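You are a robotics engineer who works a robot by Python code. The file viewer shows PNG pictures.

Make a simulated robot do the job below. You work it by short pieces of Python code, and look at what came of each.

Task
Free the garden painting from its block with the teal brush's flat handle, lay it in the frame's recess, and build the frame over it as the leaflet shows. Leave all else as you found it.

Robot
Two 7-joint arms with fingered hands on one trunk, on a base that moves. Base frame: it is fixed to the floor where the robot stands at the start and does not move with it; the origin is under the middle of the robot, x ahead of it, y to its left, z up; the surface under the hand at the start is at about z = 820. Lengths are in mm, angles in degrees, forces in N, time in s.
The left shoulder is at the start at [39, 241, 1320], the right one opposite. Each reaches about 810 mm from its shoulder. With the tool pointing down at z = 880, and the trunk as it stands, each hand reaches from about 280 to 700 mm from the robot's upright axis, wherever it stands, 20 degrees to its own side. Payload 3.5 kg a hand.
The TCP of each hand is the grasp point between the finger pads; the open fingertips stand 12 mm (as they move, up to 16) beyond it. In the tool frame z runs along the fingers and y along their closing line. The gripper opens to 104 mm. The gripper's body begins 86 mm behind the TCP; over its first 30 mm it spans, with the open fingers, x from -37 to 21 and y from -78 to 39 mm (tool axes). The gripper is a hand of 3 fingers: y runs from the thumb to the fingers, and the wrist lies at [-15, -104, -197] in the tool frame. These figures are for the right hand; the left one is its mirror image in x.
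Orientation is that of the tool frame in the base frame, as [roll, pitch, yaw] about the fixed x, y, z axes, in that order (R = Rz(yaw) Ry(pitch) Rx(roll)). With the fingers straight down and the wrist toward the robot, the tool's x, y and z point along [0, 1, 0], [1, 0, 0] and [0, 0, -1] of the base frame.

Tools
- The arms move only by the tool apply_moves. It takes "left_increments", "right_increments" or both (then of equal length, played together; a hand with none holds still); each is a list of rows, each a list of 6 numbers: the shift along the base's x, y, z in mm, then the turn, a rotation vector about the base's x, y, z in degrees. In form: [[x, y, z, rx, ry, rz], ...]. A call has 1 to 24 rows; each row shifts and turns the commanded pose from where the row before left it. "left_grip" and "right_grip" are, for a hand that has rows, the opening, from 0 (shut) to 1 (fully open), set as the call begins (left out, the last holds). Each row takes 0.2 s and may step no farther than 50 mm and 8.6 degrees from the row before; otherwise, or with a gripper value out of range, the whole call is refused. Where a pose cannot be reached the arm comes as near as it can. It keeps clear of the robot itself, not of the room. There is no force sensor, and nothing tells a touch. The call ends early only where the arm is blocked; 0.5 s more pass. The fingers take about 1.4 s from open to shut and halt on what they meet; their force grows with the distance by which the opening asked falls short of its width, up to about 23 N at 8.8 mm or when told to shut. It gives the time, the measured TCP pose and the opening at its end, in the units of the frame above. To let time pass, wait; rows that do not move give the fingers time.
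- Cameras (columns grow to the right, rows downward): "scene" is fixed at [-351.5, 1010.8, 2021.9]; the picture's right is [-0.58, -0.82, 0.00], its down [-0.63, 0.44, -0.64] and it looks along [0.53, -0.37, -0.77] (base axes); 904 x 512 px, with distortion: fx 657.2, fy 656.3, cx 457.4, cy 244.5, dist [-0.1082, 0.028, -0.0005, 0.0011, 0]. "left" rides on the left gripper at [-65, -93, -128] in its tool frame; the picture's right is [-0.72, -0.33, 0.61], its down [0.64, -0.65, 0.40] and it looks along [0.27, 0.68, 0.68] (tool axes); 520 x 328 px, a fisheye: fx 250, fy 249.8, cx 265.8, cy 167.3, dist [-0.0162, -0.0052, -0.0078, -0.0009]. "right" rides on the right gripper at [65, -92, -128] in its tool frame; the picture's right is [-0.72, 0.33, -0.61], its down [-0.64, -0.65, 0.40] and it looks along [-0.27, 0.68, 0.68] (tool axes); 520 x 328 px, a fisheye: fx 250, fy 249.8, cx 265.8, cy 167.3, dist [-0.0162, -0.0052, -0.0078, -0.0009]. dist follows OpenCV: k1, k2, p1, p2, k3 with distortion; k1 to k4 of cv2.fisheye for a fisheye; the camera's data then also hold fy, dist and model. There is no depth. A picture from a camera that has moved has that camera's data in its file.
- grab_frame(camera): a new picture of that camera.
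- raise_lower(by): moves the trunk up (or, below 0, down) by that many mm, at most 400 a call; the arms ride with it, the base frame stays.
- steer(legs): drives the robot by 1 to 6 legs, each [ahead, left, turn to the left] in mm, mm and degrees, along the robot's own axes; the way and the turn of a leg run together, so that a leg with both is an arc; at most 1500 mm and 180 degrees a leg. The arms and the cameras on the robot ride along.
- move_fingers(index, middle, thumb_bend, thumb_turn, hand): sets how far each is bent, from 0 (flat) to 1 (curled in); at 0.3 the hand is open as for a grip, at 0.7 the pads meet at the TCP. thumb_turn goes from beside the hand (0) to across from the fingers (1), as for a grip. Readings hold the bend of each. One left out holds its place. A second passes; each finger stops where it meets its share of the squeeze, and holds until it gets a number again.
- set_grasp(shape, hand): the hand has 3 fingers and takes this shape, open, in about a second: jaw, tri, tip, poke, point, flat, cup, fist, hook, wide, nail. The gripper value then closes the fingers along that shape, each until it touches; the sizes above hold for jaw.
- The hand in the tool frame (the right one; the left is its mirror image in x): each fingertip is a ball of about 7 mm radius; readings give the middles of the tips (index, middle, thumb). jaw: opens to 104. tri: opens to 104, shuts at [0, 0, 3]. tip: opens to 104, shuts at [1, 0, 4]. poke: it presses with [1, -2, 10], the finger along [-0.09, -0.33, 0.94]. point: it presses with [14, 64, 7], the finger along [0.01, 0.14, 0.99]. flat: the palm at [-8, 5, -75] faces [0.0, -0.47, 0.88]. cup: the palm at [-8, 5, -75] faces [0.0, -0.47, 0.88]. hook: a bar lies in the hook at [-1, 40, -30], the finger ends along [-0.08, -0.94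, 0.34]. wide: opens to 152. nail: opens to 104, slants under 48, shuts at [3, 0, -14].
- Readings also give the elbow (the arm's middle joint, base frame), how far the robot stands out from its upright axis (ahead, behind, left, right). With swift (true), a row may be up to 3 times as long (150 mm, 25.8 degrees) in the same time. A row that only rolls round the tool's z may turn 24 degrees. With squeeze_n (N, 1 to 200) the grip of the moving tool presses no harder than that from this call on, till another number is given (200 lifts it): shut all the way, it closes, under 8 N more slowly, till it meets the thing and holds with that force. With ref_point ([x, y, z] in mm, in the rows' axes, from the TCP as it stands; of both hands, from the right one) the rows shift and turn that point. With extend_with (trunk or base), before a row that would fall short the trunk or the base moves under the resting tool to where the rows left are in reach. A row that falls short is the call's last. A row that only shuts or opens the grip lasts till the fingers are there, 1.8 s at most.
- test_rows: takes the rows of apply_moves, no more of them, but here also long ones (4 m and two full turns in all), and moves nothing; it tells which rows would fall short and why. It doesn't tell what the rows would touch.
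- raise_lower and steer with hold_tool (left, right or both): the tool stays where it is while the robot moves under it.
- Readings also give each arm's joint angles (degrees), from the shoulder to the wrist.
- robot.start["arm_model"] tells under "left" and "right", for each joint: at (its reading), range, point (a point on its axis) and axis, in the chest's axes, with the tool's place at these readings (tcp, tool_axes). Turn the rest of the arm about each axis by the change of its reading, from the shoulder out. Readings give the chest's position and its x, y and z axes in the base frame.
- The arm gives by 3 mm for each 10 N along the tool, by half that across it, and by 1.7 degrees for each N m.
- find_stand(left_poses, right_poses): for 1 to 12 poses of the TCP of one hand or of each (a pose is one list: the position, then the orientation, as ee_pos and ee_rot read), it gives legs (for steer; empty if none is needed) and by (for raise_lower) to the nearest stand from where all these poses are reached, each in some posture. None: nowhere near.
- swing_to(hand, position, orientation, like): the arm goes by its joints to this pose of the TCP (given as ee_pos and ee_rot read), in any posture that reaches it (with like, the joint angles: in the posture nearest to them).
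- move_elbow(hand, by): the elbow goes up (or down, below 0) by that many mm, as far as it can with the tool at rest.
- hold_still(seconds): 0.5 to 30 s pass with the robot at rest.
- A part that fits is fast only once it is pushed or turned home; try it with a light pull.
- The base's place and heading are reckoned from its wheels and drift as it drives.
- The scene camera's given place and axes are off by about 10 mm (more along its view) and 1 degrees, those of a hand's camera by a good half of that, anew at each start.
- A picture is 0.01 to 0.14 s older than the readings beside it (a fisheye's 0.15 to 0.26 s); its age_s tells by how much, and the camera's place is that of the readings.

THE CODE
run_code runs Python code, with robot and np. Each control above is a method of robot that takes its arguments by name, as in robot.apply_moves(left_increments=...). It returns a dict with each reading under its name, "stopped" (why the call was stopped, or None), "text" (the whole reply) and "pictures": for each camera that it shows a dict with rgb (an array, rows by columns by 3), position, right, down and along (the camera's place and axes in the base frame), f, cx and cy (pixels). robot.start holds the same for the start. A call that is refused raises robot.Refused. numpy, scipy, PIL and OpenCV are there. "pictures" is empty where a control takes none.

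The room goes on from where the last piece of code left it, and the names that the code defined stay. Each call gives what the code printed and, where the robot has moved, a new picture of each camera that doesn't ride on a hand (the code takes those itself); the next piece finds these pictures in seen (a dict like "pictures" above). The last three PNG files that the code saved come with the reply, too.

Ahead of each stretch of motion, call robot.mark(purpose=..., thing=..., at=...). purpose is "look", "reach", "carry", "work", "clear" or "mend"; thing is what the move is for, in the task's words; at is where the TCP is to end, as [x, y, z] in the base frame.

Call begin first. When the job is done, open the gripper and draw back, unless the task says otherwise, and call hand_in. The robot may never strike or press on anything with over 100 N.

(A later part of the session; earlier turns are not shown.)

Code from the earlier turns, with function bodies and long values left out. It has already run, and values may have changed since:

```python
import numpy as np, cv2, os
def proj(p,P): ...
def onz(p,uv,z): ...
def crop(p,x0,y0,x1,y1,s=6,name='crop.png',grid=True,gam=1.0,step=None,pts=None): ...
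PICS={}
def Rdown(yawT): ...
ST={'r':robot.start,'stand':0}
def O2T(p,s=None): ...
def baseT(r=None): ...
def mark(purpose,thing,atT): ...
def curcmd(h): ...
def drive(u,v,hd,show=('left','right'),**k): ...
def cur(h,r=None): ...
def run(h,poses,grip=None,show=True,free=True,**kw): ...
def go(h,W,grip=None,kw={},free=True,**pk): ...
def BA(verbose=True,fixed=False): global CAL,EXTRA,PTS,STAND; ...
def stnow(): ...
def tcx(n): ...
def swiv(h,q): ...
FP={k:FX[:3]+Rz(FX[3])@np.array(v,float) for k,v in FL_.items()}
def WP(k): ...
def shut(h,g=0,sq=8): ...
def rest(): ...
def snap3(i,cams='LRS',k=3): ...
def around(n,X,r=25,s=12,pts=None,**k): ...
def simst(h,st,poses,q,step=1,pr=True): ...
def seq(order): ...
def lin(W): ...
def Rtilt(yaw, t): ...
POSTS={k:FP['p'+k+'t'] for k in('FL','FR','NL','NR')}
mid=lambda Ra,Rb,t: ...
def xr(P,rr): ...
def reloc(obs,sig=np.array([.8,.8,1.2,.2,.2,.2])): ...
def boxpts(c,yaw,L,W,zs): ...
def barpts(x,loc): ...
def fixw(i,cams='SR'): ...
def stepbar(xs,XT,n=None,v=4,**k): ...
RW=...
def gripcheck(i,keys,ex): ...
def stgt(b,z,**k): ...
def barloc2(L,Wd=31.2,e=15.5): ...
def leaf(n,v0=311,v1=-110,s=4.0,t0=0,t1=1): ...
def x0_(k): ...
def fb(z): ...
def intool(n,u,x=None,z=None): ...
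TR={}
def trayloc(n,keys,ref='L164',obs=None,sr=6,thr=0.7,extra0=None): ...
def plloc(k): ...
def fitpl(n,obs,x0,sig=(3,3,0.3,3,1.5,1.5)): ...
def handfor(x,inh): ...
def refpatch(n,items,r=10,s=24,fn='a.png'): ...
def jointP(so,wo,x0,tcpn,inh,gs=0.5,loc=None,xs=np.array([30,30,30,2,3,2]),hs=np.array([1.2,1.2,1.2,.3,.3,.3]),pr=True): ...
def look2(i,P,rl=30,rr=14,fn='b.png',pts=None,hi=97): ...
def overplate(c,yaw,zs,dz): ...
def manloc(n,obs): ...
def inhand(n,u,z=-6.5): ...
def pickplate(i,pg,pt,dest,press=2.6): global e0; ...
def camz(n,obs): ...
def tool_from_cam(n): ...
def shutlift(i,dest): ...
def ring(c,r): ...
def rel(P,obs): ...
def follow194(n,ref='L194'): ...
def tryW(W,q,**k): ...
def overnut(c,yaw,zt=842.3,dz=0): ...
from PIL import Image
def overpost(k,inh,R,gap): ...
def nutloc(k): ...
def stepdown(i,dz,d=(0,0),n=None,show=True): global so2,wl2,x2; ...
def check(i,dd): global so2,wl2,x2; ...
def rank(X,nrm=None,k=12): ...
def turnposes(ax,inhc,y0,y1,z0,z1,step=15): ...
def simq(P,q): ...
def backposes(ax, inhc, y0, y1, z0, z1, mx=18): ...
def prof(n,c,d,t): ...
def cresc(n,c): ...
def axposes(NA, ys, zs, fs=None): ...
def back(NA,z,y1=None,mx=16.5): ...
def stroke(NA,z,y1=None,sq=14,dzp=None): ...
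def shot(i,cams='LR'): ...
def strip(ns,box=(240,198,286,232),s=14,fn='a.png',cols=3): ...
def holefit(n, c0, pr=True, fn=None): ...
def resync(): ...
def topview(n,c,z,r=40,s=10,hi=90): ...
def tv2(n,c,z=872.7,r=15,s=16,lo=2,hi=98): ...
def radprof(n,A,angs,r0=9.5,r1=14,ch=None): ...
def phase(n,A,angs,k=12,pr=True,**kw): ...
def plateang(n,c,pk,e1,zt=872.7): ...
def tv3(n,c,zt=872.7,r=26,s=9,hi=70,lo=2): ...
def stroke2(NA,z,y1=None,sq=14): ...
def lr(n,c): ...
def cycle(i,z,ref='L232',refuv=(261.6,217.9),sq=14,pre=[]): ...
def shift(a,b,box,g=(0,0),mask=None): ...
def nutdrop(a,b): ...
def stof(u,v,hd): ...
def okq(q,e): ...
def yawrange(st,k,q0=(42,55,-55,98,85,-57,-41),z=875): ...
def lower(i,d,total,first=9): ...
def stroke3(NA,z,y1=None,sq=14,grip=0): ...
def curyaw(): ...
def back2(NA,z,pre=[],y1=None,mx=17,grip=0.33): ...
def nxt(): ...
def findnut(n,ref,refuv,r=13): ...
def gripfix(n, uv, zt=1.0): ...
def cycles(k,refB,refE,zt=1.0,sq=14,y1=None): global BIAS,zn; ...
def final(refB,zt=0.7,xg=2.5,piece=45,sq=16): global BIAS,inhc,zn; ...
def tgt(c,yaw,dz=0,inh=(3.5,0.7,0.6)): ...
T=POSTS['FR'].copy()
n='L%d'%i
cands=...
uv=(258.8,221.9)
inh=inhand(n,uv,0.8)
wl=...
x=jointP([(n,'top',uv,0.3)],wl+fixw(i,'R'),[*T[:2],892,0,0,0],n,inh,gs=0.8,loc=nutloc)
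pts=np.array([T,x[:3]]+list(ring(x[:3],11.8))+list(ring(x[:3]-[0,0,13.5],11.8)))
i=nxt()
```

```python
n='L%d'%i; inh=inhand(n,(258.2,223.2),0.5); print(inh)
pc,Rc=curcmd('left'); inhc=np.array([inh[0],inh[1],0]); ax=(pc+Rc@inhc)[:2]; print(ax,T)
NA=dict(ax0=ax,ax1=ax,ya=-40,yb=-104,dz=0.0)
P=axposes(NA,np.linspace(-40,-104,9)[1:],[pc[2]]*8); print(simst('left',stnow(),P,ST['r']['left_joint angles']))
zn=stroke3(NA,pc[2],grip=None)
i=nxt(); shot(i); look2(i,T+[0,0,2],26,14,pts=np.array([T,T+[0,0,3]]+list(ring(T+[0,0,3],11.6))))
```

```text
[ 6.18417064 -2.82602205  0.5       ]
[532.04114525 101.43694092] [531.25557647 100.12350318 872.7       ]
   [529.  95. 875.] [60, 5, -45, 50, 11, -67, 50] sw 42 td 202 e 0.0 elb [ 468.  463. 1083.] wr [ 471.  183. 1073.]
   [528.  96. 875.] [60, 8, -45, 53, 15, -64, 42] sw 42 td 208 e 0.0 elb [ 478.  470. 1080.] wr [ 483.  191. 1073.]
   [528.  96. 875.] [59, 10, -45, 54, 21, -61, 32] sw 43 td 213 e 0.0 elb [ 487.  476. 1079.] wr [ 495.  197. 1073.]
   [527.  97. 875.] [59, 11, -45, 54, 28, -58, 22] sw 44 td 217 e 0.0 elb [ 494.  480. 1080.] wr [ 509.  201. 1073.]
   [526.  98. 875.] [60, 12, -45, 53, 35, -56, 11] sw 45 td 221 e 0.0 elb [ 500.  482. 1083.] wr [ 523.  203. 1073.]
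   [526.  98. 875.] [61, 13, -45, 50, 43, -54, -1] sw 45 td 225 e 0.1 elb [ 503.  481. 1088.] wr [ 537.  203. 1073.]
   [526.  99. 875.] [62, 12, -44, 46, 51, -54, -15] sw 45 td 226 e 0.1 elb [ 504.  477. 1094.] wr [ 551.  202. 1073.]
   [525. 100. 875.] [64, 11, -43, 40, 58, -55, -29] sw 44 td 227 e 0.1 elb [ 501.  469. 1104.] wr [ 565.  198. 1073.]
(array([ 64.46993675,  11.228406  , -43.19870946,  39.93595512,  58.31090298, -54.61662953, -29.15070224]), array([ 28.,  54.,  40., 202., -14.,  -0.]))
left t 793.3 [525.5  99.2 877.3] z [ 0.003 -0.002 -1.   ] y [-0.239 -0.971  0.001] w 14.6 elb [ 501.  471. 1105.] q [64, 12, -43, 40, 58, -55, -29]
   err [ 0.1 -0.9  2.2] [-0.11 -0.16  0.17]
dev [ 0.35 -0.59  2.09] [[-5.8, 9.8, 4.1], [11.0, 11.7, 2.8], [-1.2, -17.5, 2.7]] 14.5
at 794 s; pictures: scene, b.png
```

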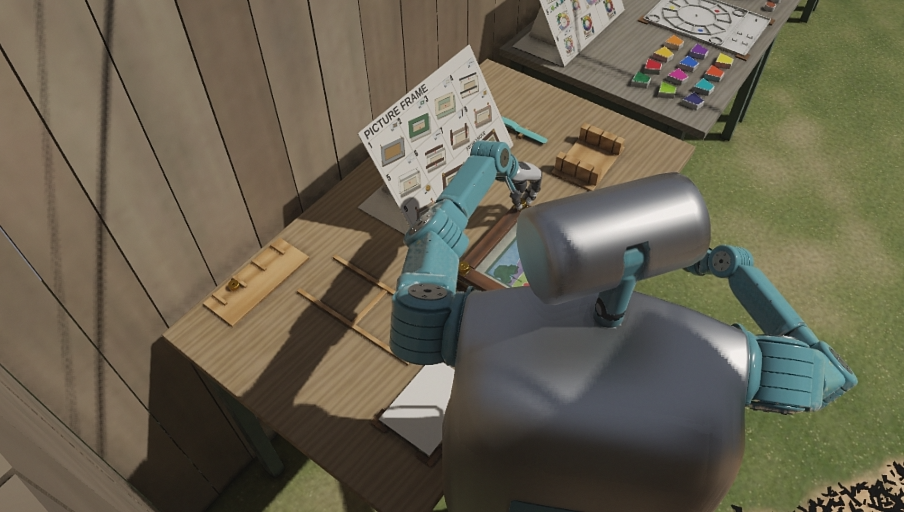

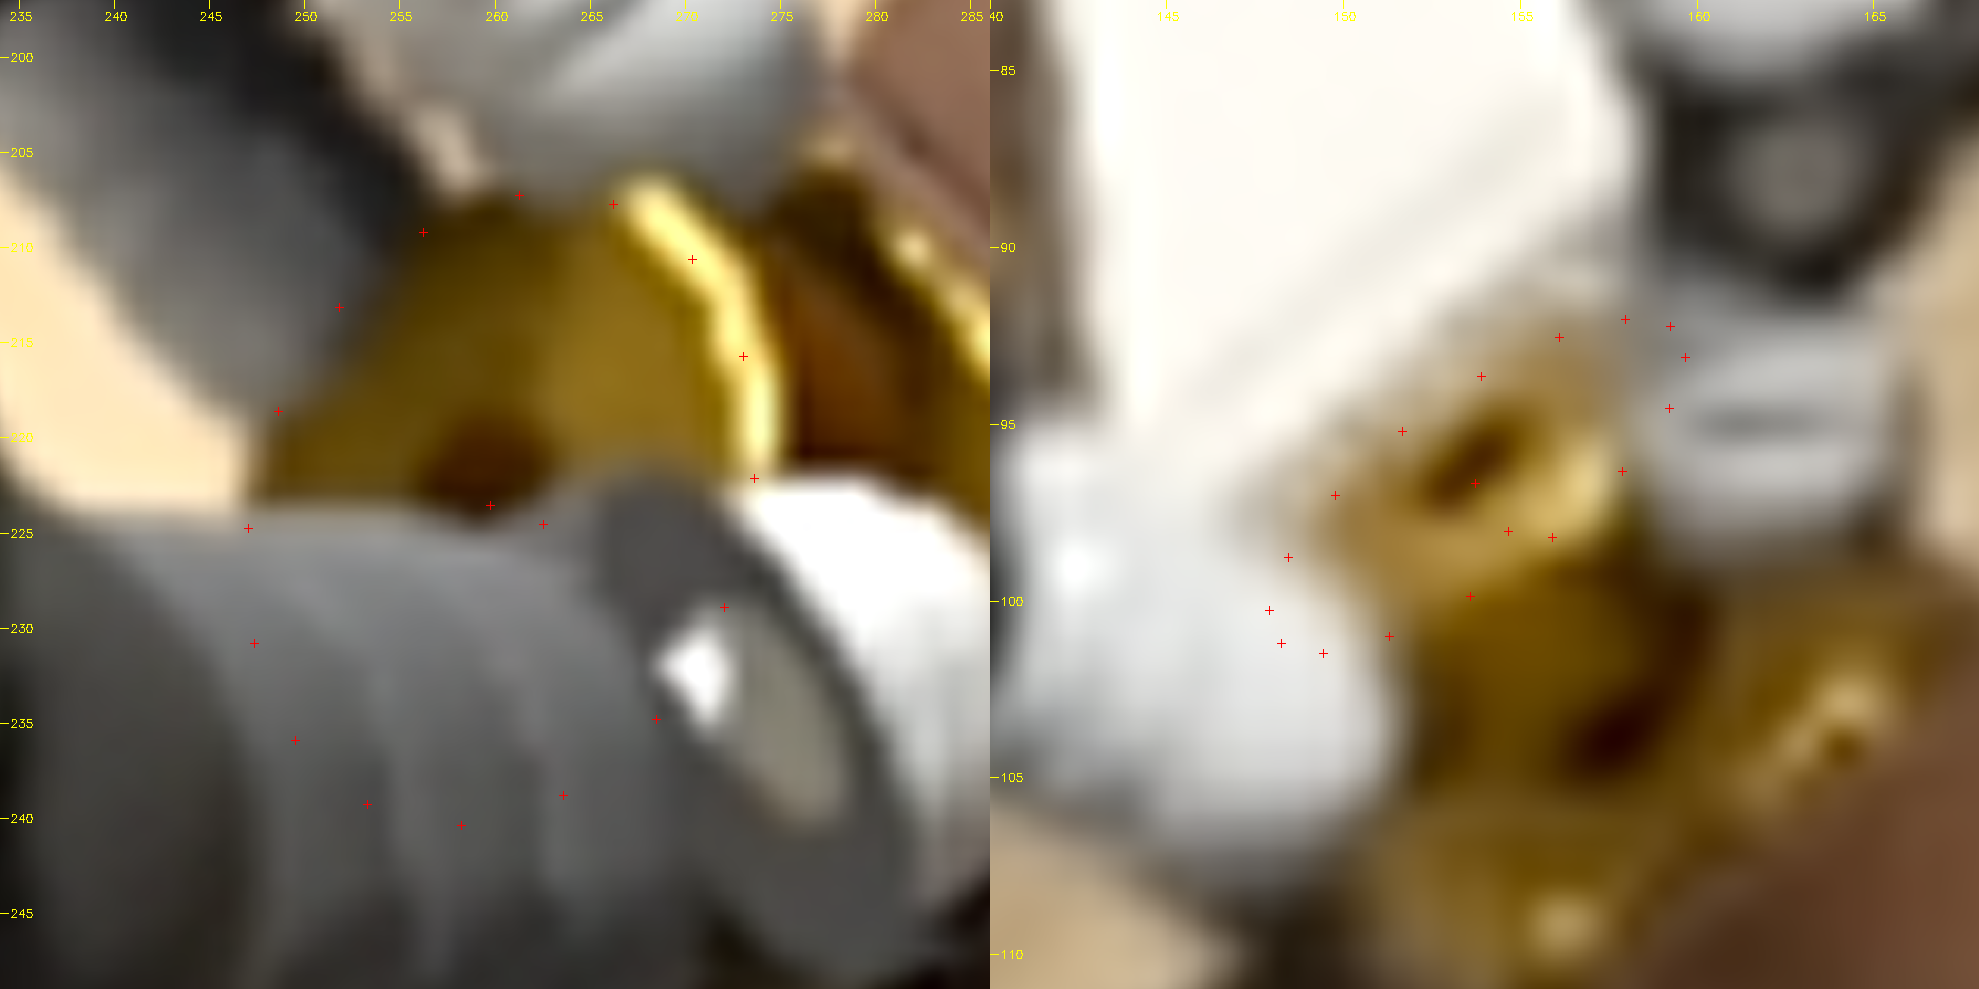

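```python
TR['N1']=np.array([933.4,664.7,842.3]); inhc=np.array([4.2,0.2,0])
pc,Rc=curcmd('left')
ph,Rh=tgt(TR['N1'],8,26,inh=(2.0,0.7,1.2)); ph=ph+[1.2,2.2,0.3]
for W_ in ([((pc[0]+2,pc[1]+5,903),Rc),((545,230,905),Rdown(-70)),((625,420,903),Rdown(-28)),((790,540,888),Rdown(4)),(ph,Rh)],
           [((pc[0]+2,pc[1]+5,903),Rc),((545,230,905),Rdown(-65)),((610,440,903),Rdown(-18)),((790,570,888),Rdown(8)),(ph,Rh)]):
    P,m,Q=tryW(W_,ST['r']['left_joint angles'],rad=40); print(len(P),m,Q[:,1].max().round(),Q[-1].round())
print(Q.round().astype(int))
```

```text
22 [ 19.  51.  46. 234. -14.  -0.] 75.0 [-13.  75.   5.  68.  46. -51.  67.]
23 [ 16.  52.  47. 234. -14.  -0.] 73.0 [-13.  73.   7.  68.  44. -52.  65.]
[[ 64  14 -43  47  58 -58 -25]
 [ 60  20 -44  60  52 -60 -12]
 [ 56  24 -44  72  46 -62   2]
 [ 52  28 -44  81  40 -65  14]
 [ 48  31 -43  89  34 -69  25]
 [ 44  34 -41  96  29 -74  35]
 [ 40  36 -40 103  25 -78  43]
 [ 36  39 -38 109  22 -83  51]
 [ 32  43 -35 114  19 -87  58]
 [ 27  46 -33 119  17 -91  65]
 [ 22  49 -30 123  16 -94  71]
 [ 17  52 -26 127  16 -97  78]
 [ 11  55 -22 128  16 -99  83]
 [  4  60 -15 127  19 -95  87]
 [ -2  64  -9 124  23 -91  90]
 [ -9  68  -2 120  25 -87  92]
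 [-16  70   4 115  28 -83  93]
 [-19  70  10 109  30 -80  93]
 [-24  71  15 103  32 -75  88]
 [-25  71  17  95  34 -68  83]
 [-24  72  16  86  37 -62  77]
 [-18  73  11  75  42 -55  70]
 [-13  73   7  68  44 -52  65]]
at 794 s; pictures: none, as the robot has not moved
```

```python
mark('clear','nut',pc+[0,0,28])
run('left',[(pc+[0,0,1.5],Rc),(pc+[0,0,2.0],Rc),(pc+[0,0,2.2],Rc)],grip=0.33,free=False,show=False)
print(ST['r']['left_fingertips'],ST['r']['left_grip_width'])
mark('reach','nut',ph)
W=[((pc[0]+0.5,pc[1],904),Rc),((545,230,906),Rdown(-65)),((610,440,903),Rdown(-18)),((790,570,888),Rdown(8)),(ph,Rh)]
go('left',W,grip=0.31,rad=20)
i=nxt(); rest(); snap3(i,'LR',k=6); n='L%d'%i; EXTRA[n]=EXTRA['L274']; EXTRA['R%d'%i]=EXTRA['R277']
P=np.array([TR[k] for k in ('N1','rg3NR','rg3NL','rg2NL','rg2NR','rg1NR','rg1NL','tNR','tFR','rg2FR','rg2FL')])
crop(PICS[n],0,0,519,327,s=3,name='b.png',gam=0.8,pts=proj(tcx(n),P))
refpatch(n,[tuple(TR[k].round(1).tolist()) for k in ('N1','rg3NR','rg3NL','rg2NL','rg2NR','rg1NL','tNR','tFR')],r=10,s=24)
Image.fromarray(around('R%d'%i,T,r=20,s=20,pts=np.array([T+[0,0,3.5]]))).save('c.png')
```

```text
[[-6.3, 19.7, 4.3], [11.0, 20.5, 4.2], [-1.2, -26.7, 3.4]] 28.9
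left t 800.0 [934.4 664.5 870.5] z [ 0.001  0.003 -1.   ] y [0.99  0.138 0.001] w 32.1 elb [ 606.  817. 1146.] q [-13, 72, 10, 69, 42, -54, 64]
   err [ 0.4 -0.5  1. ] [ 0.21 -0.06 -0.11]
(933.4, 664.7, 842.3) [283.6 225.2] (910.2, 643.6, 836.4) [321.1 241. ] (910.6, 652.4, 836.4) [310.5 246.1] (911.2, 592.4, 836.4) [384.5 202. ] (911.1, 585.5, 836.4) [393.2 196.5] (910.3, 533.2, 836.4) [455.  153.1] out (857.9, 500.0, 828.7) [525. 190.]
(957.1, 498.9, 828.7) [447.5  91.2]
at 801 s; pictures: scene, b.png, a.png, c.png
```

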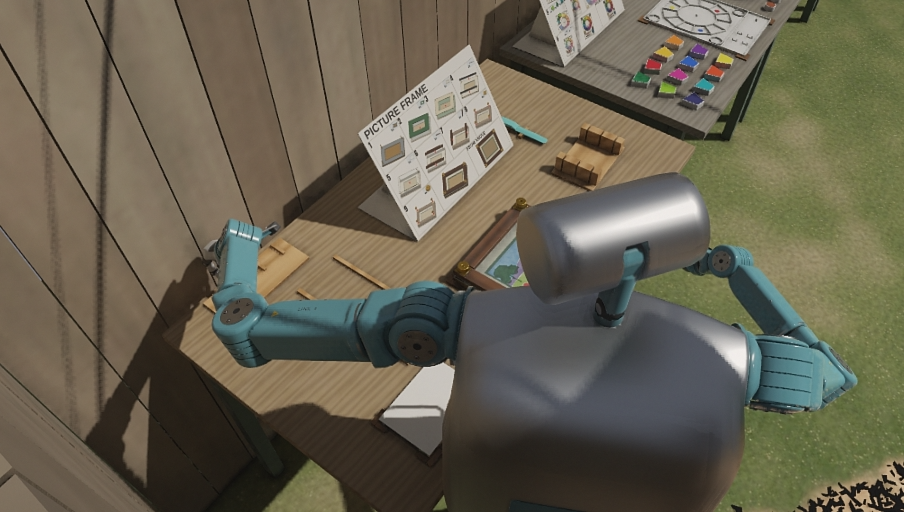

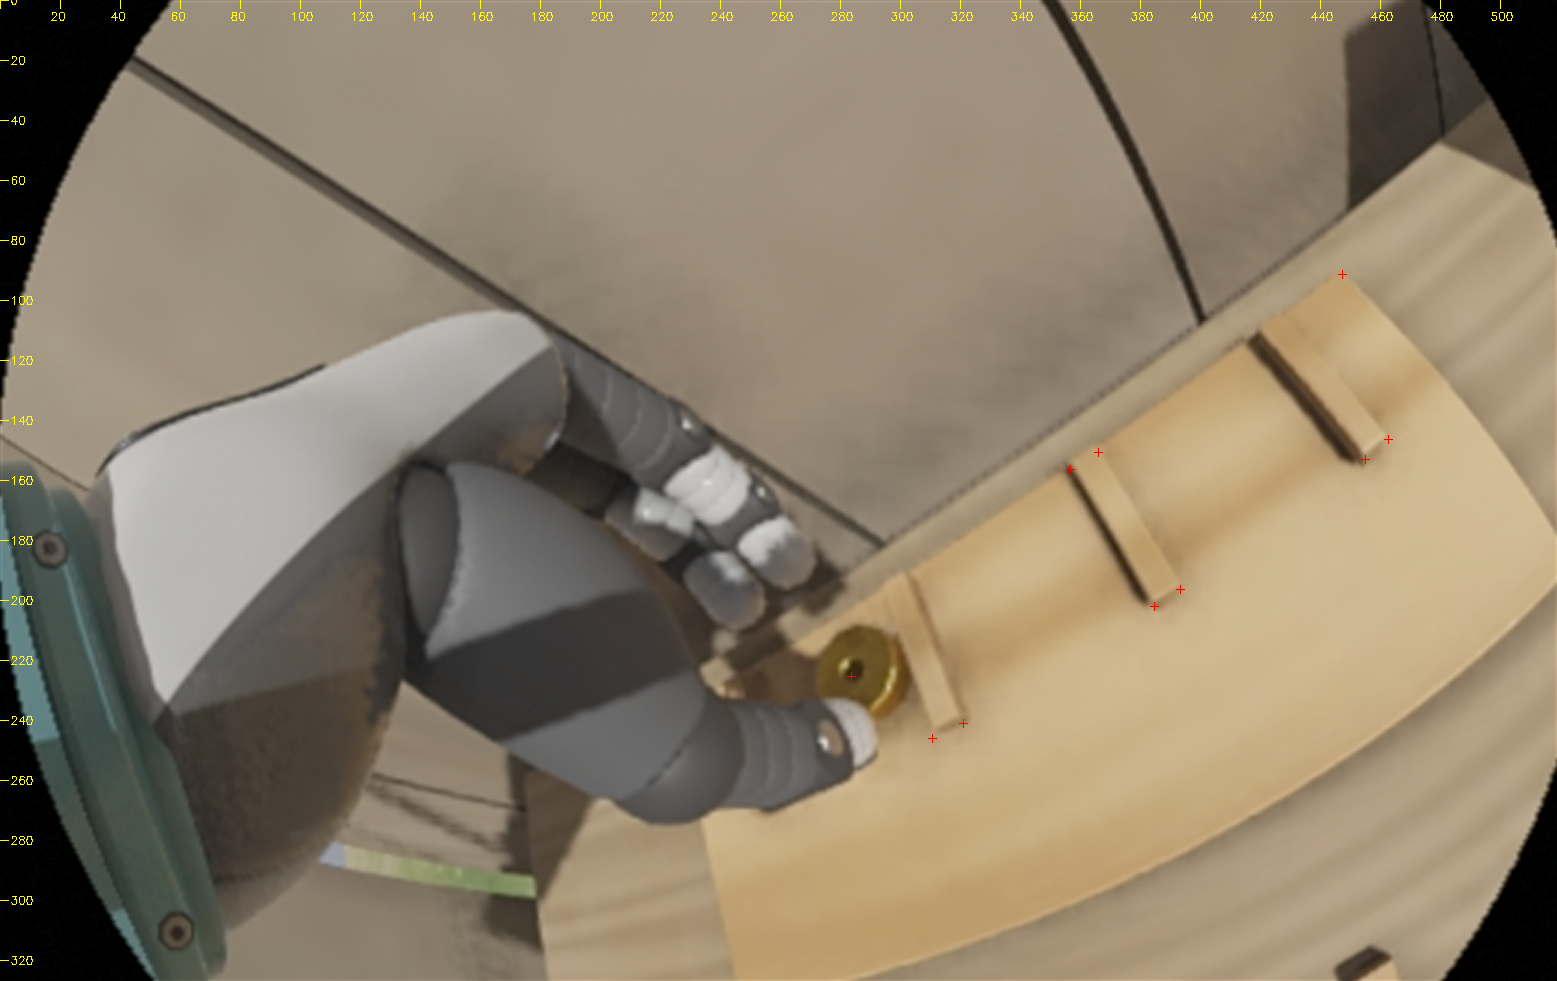

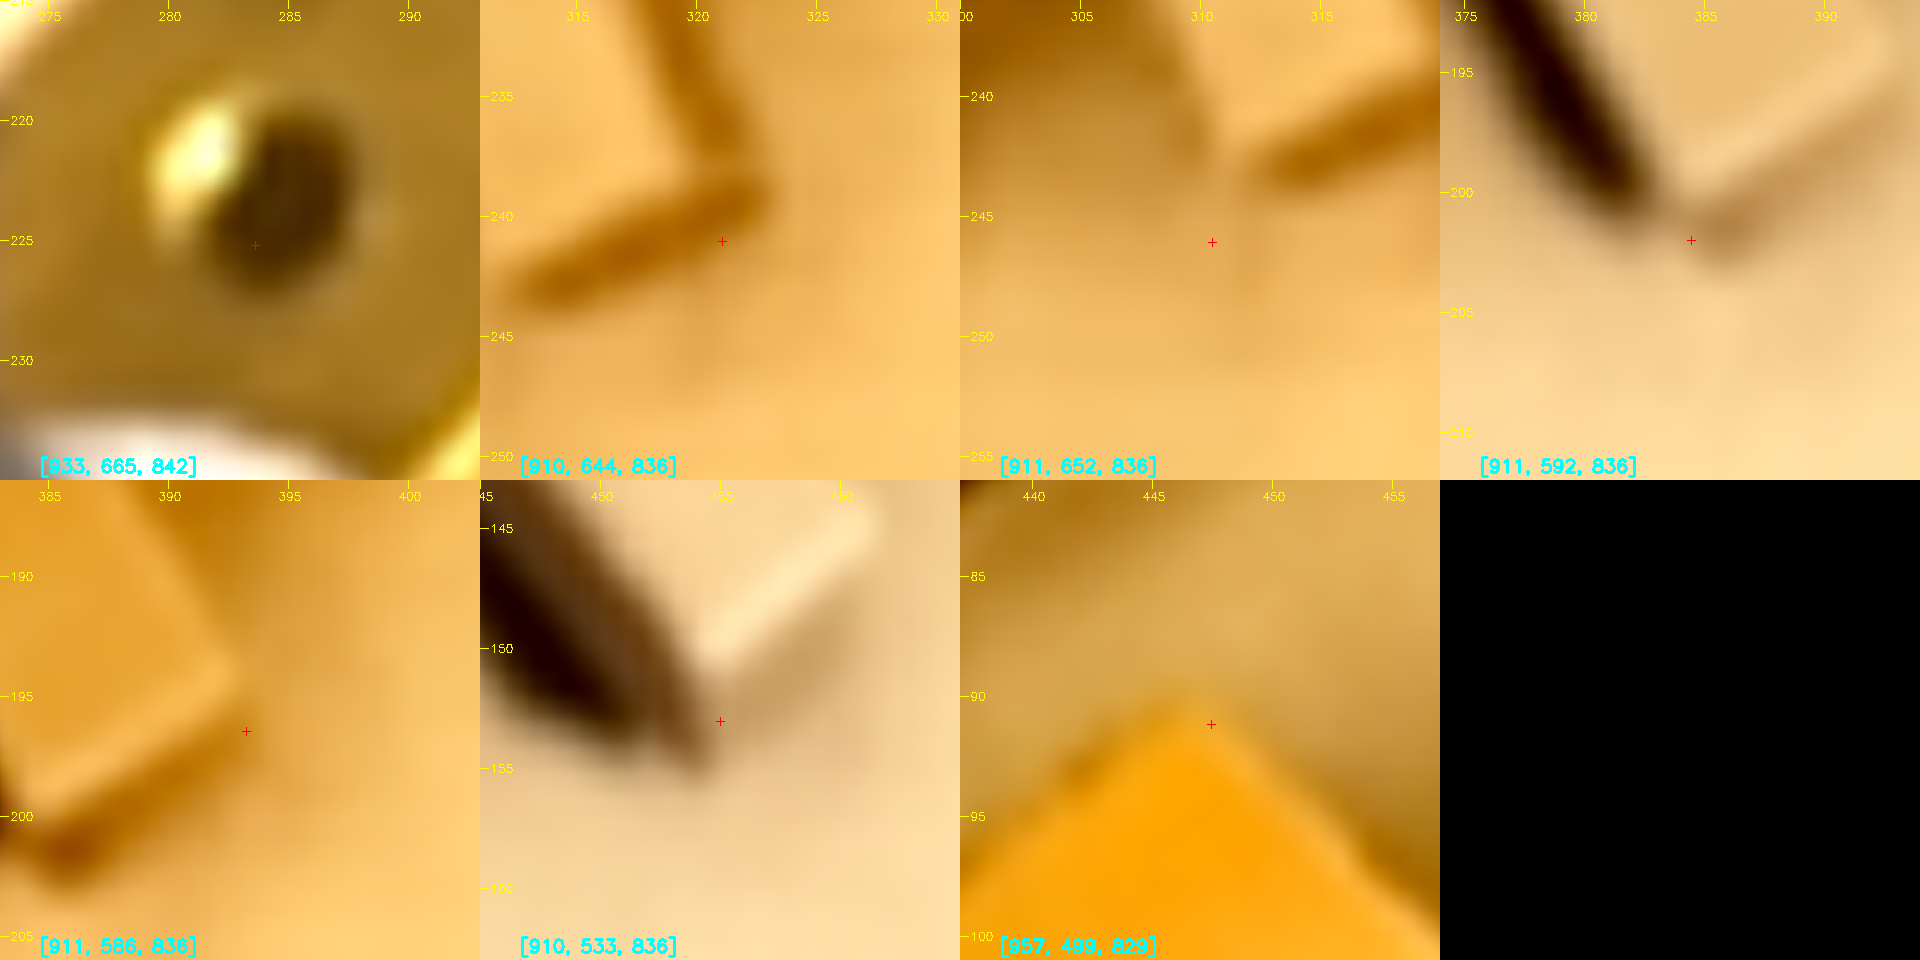

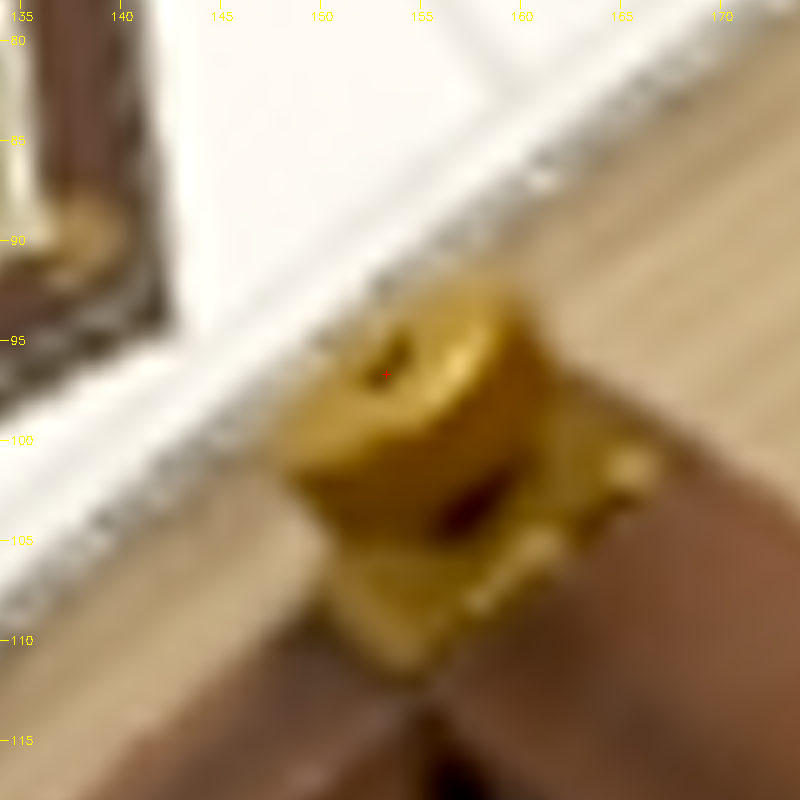

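```python
p,R=manloc(n,{'N1':(283.7,223.0),'rg3NR':(320.2,238.7),'rg3NL':(311.2,243.0),'rg2NL':(384.0,200.5),'rg2NR':(393.0,194.7),'rg1NL':(454.7,151.2),'tFR':(446.8,90.0)})
c=onz(tcx(n),(283.7,223.0),842.3)[0]; print('N1',c.round(1), onz(tcx(n),[(311.2,243.0),(320.2,238.7)],836.4).round(1))
off=p-curcmd('left')[0]; pt,Rt=tgt(c,8,0,inh=(2.0,0.7,1.2)); print(pt.round(1),[ (pt+Rt@np.array(t)).round(1) for t in ([-6.2,22.6,4],[11,22.6,4],[-0.5,-25,2.8],[-6,14,3.5],[-0.5,-16,2.8])])
```

```text
L280 extra [ 1.35  0.62 -1.71  0.07 -0.19  0.23] res 0.79
true [932.1 662.9 870. ] cmd [934.3 664.7 870.1] off [-2.2 -1.8 -0.1] rot [-0.15  0.05  0.08]
N1 [933.5 664.8 842.3] [[910.9 651.7 836.4]
 [910.5 644.1 836.4]]
[933.1 662.7 843.5] [array([956.3, 659.7, 839.5]), array([953.9, 676.7, 839.5]), array([908.4, 658.7, 840.7]), array([947.8, 658.7, 840. ]), array([917.3, 660. , 840.7])]
at 801 s; pictures: none, as the robot has not moved
```

```python
pg=pt-off+[0,0,-0.3]; mark('reach','nut',pg)
pc,Rc=curcmd('left')
run('left',[(np.r_[pc[:2]*0.3+pg[:2]*0.7,pc[2]-5],Rt),(np.r_[pg[:2],pc[2]-13],Rt),(pg+[0,0,6],Rt),(pg+[0,0,1.5],Rt),(pg,Rt)],free=False)
i=nxt(); rest(); snap3(i,'L',k=6); n='L%d'%i; EXTRA[n]=EXTRA['L280']
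strip(['L275',n],box=(230,185,300,250),s=14,cols=2); print(cur('left')[0]-curcmd('left')[0],ST['r']['left_fingertips'])
```

```text
left t 801.9 [936.7 664.1 843.2] z [ 0.001  0.004 -1.   ] y [0.99  0.138 0.002] w 32.2 elb [ 604.  804. 1123.] q [-5, 68, 3, 64, 40, -52, 62]
   err [ 1.5 -0.4 -0.2] [ 0.25 -0.06 -0.09]
[ 1.47123558 -0.42955464 -0.16242496] [[-5.4, 23.1, 3.7], [10.9, 23.3, 3.8], [-0.4, -24.1, 3.0]]
at 802 s; pictures: scene, a.png
```

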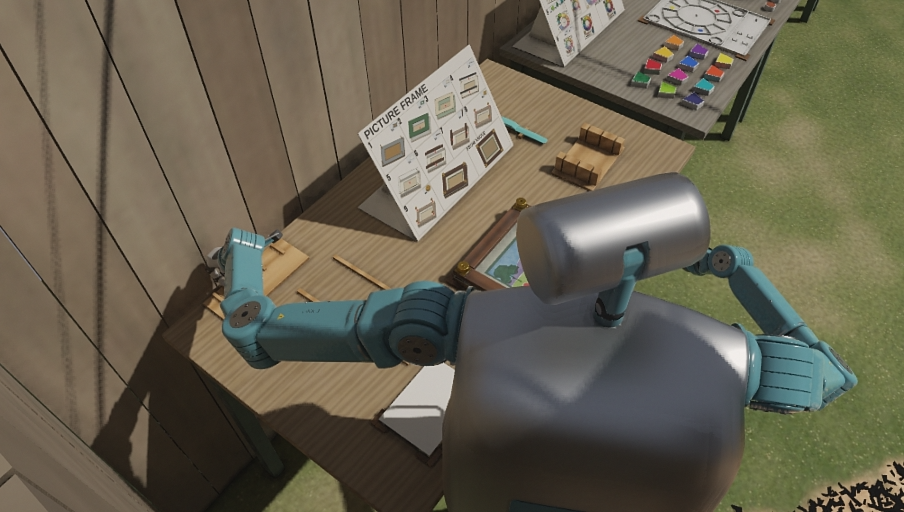

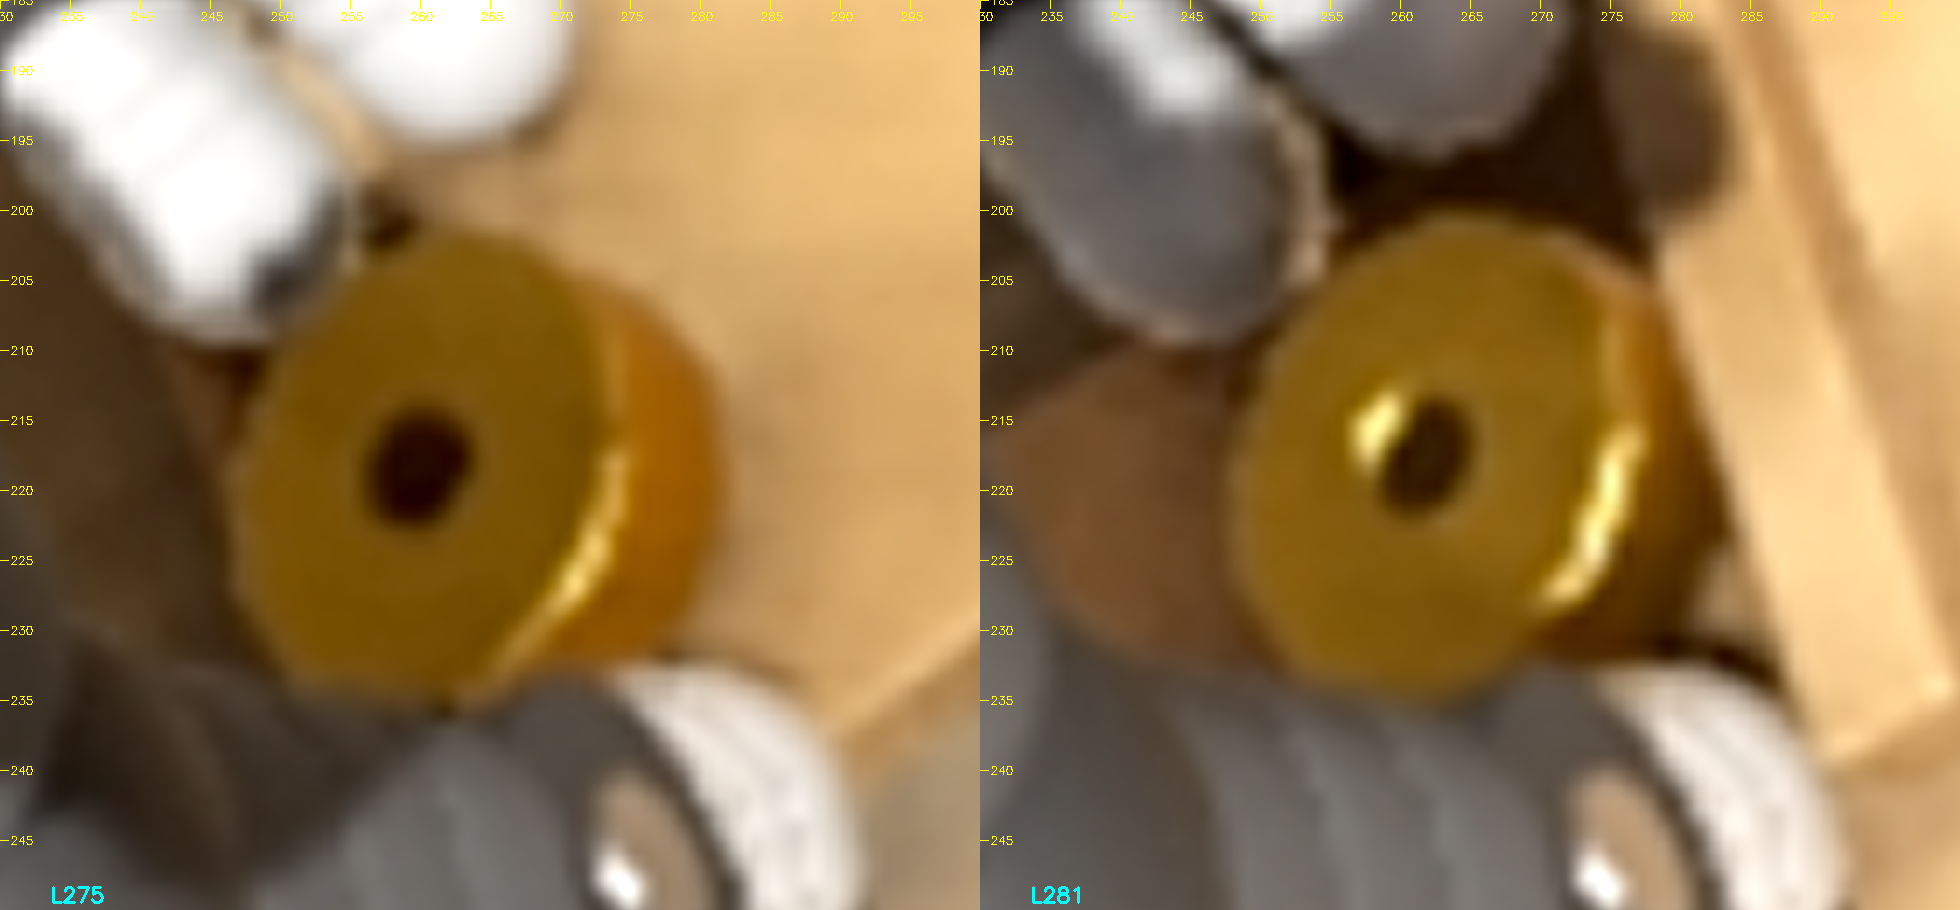

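```python
shut('left',0,14)
i=nxt(); snap3(i,'L',k=6); n='L%d'%i; EXTRA[n]=EXTRA['L280']
strip(['L276',n],box=(230,185,300,250),s=14,cols=2)
print(baseT())
for v in (500,480,460,440,420):
    print(v,[yawrange(stof(107.6,v,-64.2),k) for k in ('FR','NR')])
```

```text
left t 803.5 [936.8 664.1 843. ] z [ 0.001  0.004 -1.   ] y [0.99  0.139 0.002] w 16.7 elb [ 604.  804. 1123.] q [-5, 68, 3, 64, 40, -52, 62]
  tips [[-5.5, 13.4, 4.3], [11.2, 14.7, 3.8], [-0.5, -17.1, 2.6]]
[107.86353789 633.78623198 -64.40286707]
500 [(-6, -182, 176, 492, 66), (-37, -237, 200, 456, 62)]
480 [(-13, -189, 176, 473, 68), (-45, -245, 200, 436, 62)]
460 [(-12, -212, 200, 455, 70), (-45, -245, 200, 416, 63)]
440 [(-19, -219, 200, 436, 72), (-53, -245, 192, 396, 64)]
420 [(-18, -218, 200, 418, 75), (-53, -245, 192, 376, 65)]
at 803 s; pictures: scene, a.png
```

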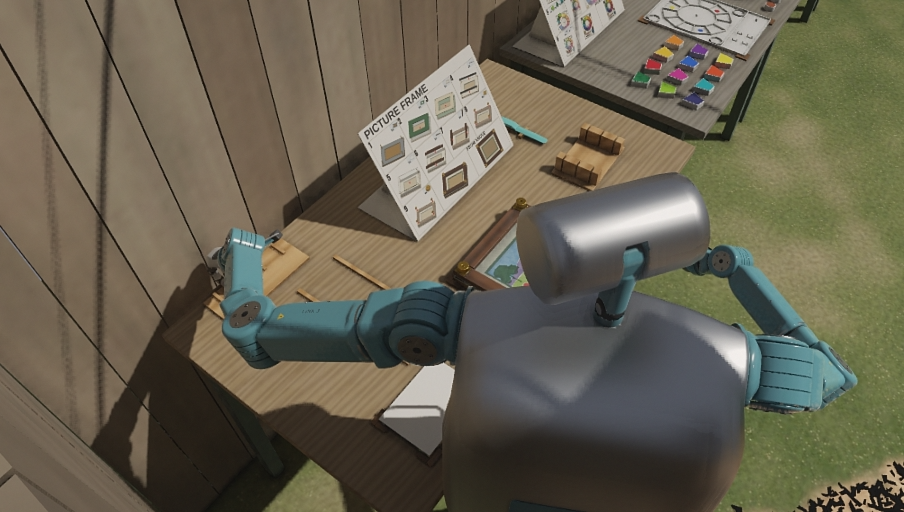

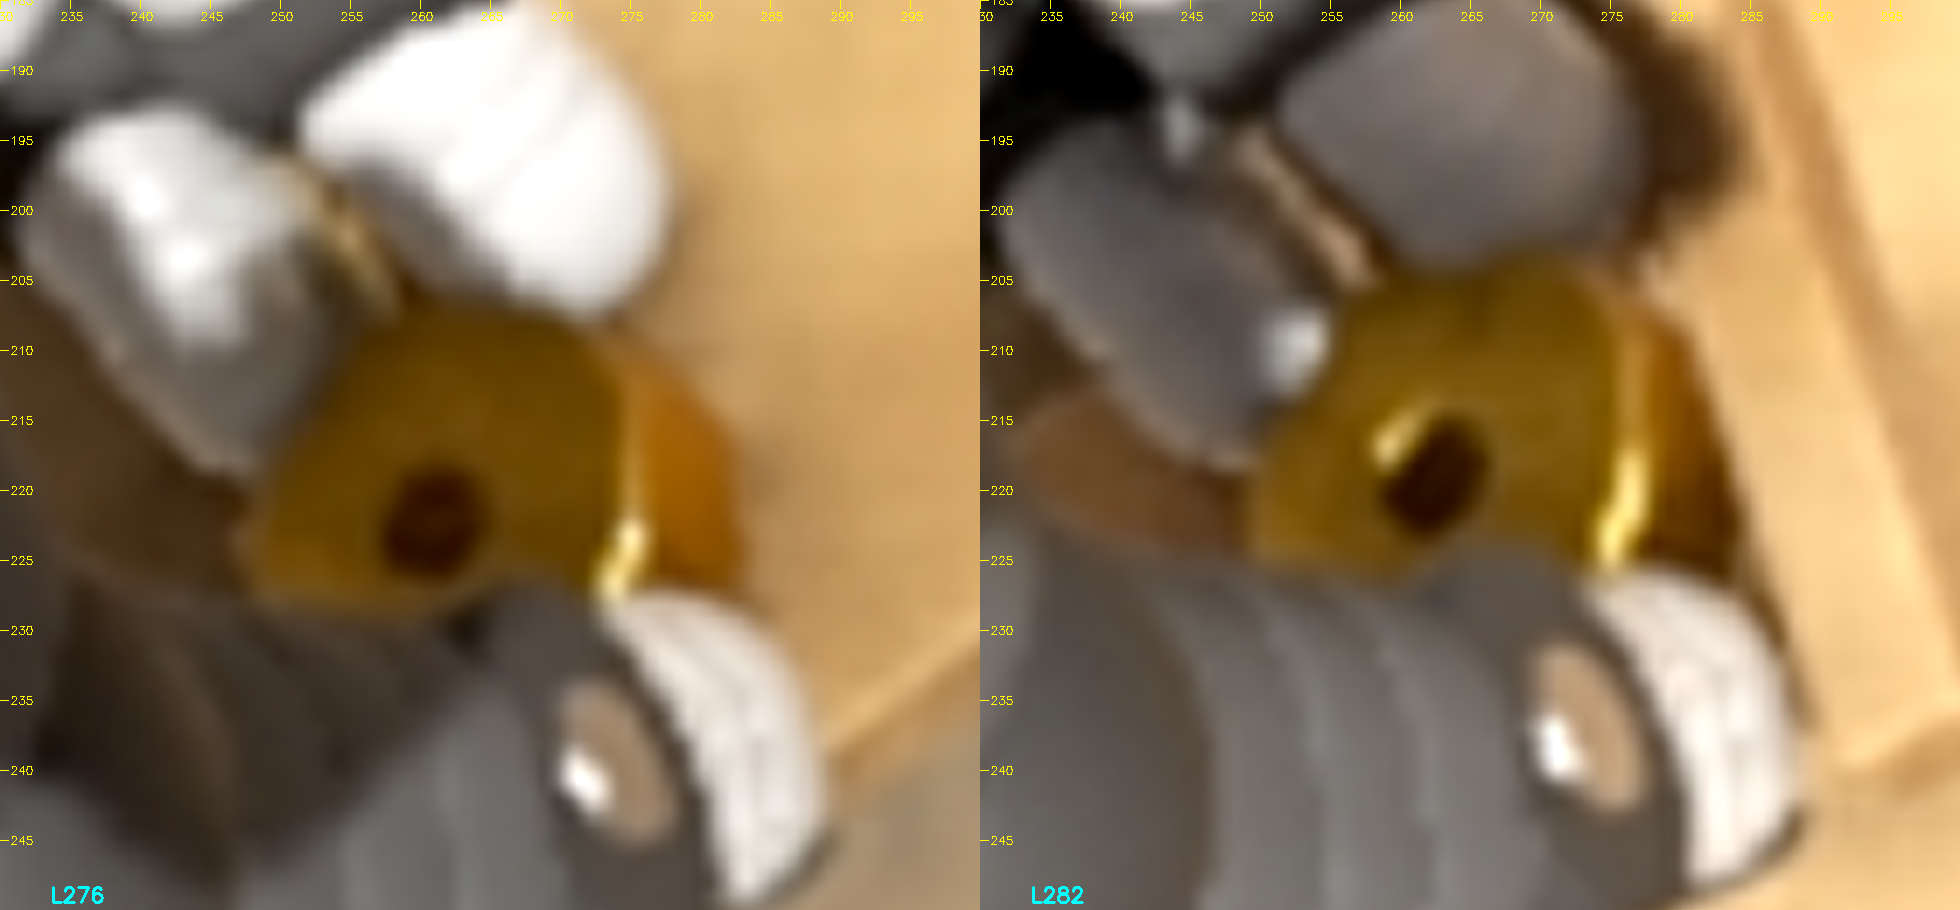

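```python
T=POSTS['NR'].copy(); pc,Rc=curcmd('left'); b=baseT(); dv=460-b[1]
inh=inhand(n,(262.2,218.9),1.0); print(inh)
y=-52; pe=overpost('NR',inh,Rdown(y),22)-[0,dv,0]; print(pe)
W=[(pc+[0,0,26],Rc),((790,570,890),Rdown(6)),((610,440,906),Rdown(-20)),(pe,Rdown(y))]
P,m,Q=tryW(W,ST['r']['left_joint angles'],rad=30); print(len(P),m,Q[:,1].max().round(),Q[-1].round(),swiv('left',Q[-1]))
st=stof(107.6,460,-64.3)
q,m=simst('left',st,turnposes(T,inhc,y,-240,877,877,8),Q[-1],step=2); print(m)
# right hand after the drive
print(cur('right')[0]+[0,dv,0],O2T(ST['r']['right_elbow'])+[0,dv,0],cur('right')[1].round(2))
print({k:v for k,v in ST['r'].items() if 'stand' in k or 'out' in k})
```

```text
[ 2.92555868 -2.50559914  1.        ]
[342.49322129 270.52947581 909.2       ]
19 [  4.  53.  69. 141. -12.  -0.] 74.0 [  40.   14.  -60.  116.    2. -109.   71.] 43.160764729624226
   [340.  99. 877.] [38, 18, -62, 114, 3, -99, 68] sw 46 td 142 e 0.0 elb [484. 393. 999.] wr [ 300.  196. 1074.]
   [339. 100. 877.] [40, 24, -63, 117, 11, -88, 57] sw 51 td 153 e 0.0 elb [ 512.  405. 1011.] wr [ 328.  205. 1074.]
   [339. 101. 877.] [42, 30, -64, 117, 21, -77, 44] sw 56 td 170 e 0.0 elb [ 537.  413. 1027.] wr [ 356.  205. 1074.]
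   [339. 102. 877.] [46, 34, -65, 115, 34, -67, 28] sw 62 td 192 e 0.0 elb [ 557.  415. 1046.] wr [ 384.  198. 1074.]
   [340. 103. 877.] [51, 36, -68, 111, 49, -59, 9] sw 66 td 215 e 0.0 elb [ 571.  411. 1065.] wr [ 409.  183. 1074.]
   [341. 104. 877.] [56, 36, -71, 105, 66, -56, -13] sw 70 td 237 e 0.0 elb [ 577.  399. 1080.] wr [ 428.  162. 1074.]
   [342. 104. 877.] [59, 34, -72, 98, 81, -59, -36] sw 71 td 253 e 0.0 elb [ 574.  383. 1089.] wr [ 442.  137. 1074.]
   [343. 105. 877.] [62, 30, -72, 90, 91, -66, -56] sw 71 td 258 e 0.0 elb [ 564.  363. 1094.] wr [ 448.  109. 1074.]
   [344. 105. 877.] [64, 26, -73, 82, 97, -75, -74] sw 71 td 258 e 0.0 elb [ 550.  339. 1099.] wr [ 447.   80. 1074.]
   [345. 104. 877.] [67, 20, -75, 73, 100, -85, -89] sw 72 td 246 e 0.0 elb [ 531.  315. 1105.] wr [ 437.   53. 1074.]
   [346. 104. 877.] [69, 14, -77, 66, 101, -93, -103] sw 73 td 234 e 0.0 elb [ 509.  293. 1113.] wr [ 421.   30. 1074.]
   [347. 103. 877.] [72, 9, -80, 59, 99, -100, -118] sw 75 td 222 e 0.0 elb [ 485.  273. 1122.] wr [ 399.   11. 1074.]
   [347. 102. 877.] [73, 6, -82, 56, 98, -103, -124] sw 77 td 216 e 0.0 elb [ 474.  265. 1126.] wr [ 386.    5. 1074.]
[ 12.  56.  56. 142. -12.  -0.]
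[230.14127004 -49.10669081 887.77225763] [-178.15693335  106.24459011 1033.        ] [[ 0.6   0.48  0.64]
 [ 0.14 -0.85  0.5 ]
 [ 0.79 -0.21 -0.58]]
{"left joints allow a turn about the tool's z of": [30.0, -50.0], 'stands out': [569.0, 240.0, 816.0, 491.0]}
at 803 s; pictures: none, as the robot has not moved
```

```python
y=-60; pe=overpost('NR',inh,Rdown(y),22)-[0,dv,0]
W=[(pc+[0,1,26],Rc),((790,570,890),Rdown(6)),((610,440,908),Rdown(-25)),(pe,Rdown(y))]
P,m,Q=tryW(W,ST['r']['left_joint angles'],rad=30); print(m); assert m[0]>6
mark('carry','nut',overpost('NR',inh,Rdown(y),22))
go('left',W,free=False,rad=30)
assert ST['r']['left_grip_width']>12
drive(b[0],460,b[2])
i=nxt(); shot(i); n='L%d'%i
keys=('cwTL','cwTR','cwBL','cwBR','pNRt','pFRt','rNRo','rNRi','pFLt','pNLt')
crop(PICS[n],0,0,519,327,s=3,name='a.png',gam=0.8,pts=proj(tcx(n),np.array([WP(k) for k in keys])))
crop(PICS['R%d'%i],0,0,519,327,s=3,name='b.png',gam=0.8,pts=proj(tcx('R%d'%i),np.array([WP(k) for k in keys])))
```

```text
[  9.  53.  69. 142. -12.  -0.]
left t 807.8 [343.2 268.9 910. ] z [-0.001 -0.003 -1.   ] y [ 0.5   -0.866  0.002] w 16.9 elb [474. 561. 999.] q [38, 16, -57, 117, 3, -103, 63]
   err [ 1.3 -1.8  0.8] [-0.18  0.08 -0.01]
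left t 809.5 [343.5  94.8 909.6] z [-0.     0.005 -1.   ] y [ 0.501 -0.866 -0.005] w 16.4 elb [ 475.  386. 1000.] q [38, 16, -57, 117, 4, -104, 62]
right t 809.5 [229.9 -49.5 888.1] z [ 0.642  0.504 -0.578] y [ 0.481 -0.852 -0.208] w 6.7 elb [-179.  106. 1035.] q [35, 38, -42, 90, 77, -42, 38]
leg [156.7, -75.1, 0.0] base [108.2 459.  -64.1]
dev [0. 0. 0.] [[-5.5, 13.4, 4.3], [10.6, 15.2, 3.9], [-0.4, -17.1, 1.8]] 16.4
at 810 s; pictures: scene, a.png, b.png
```

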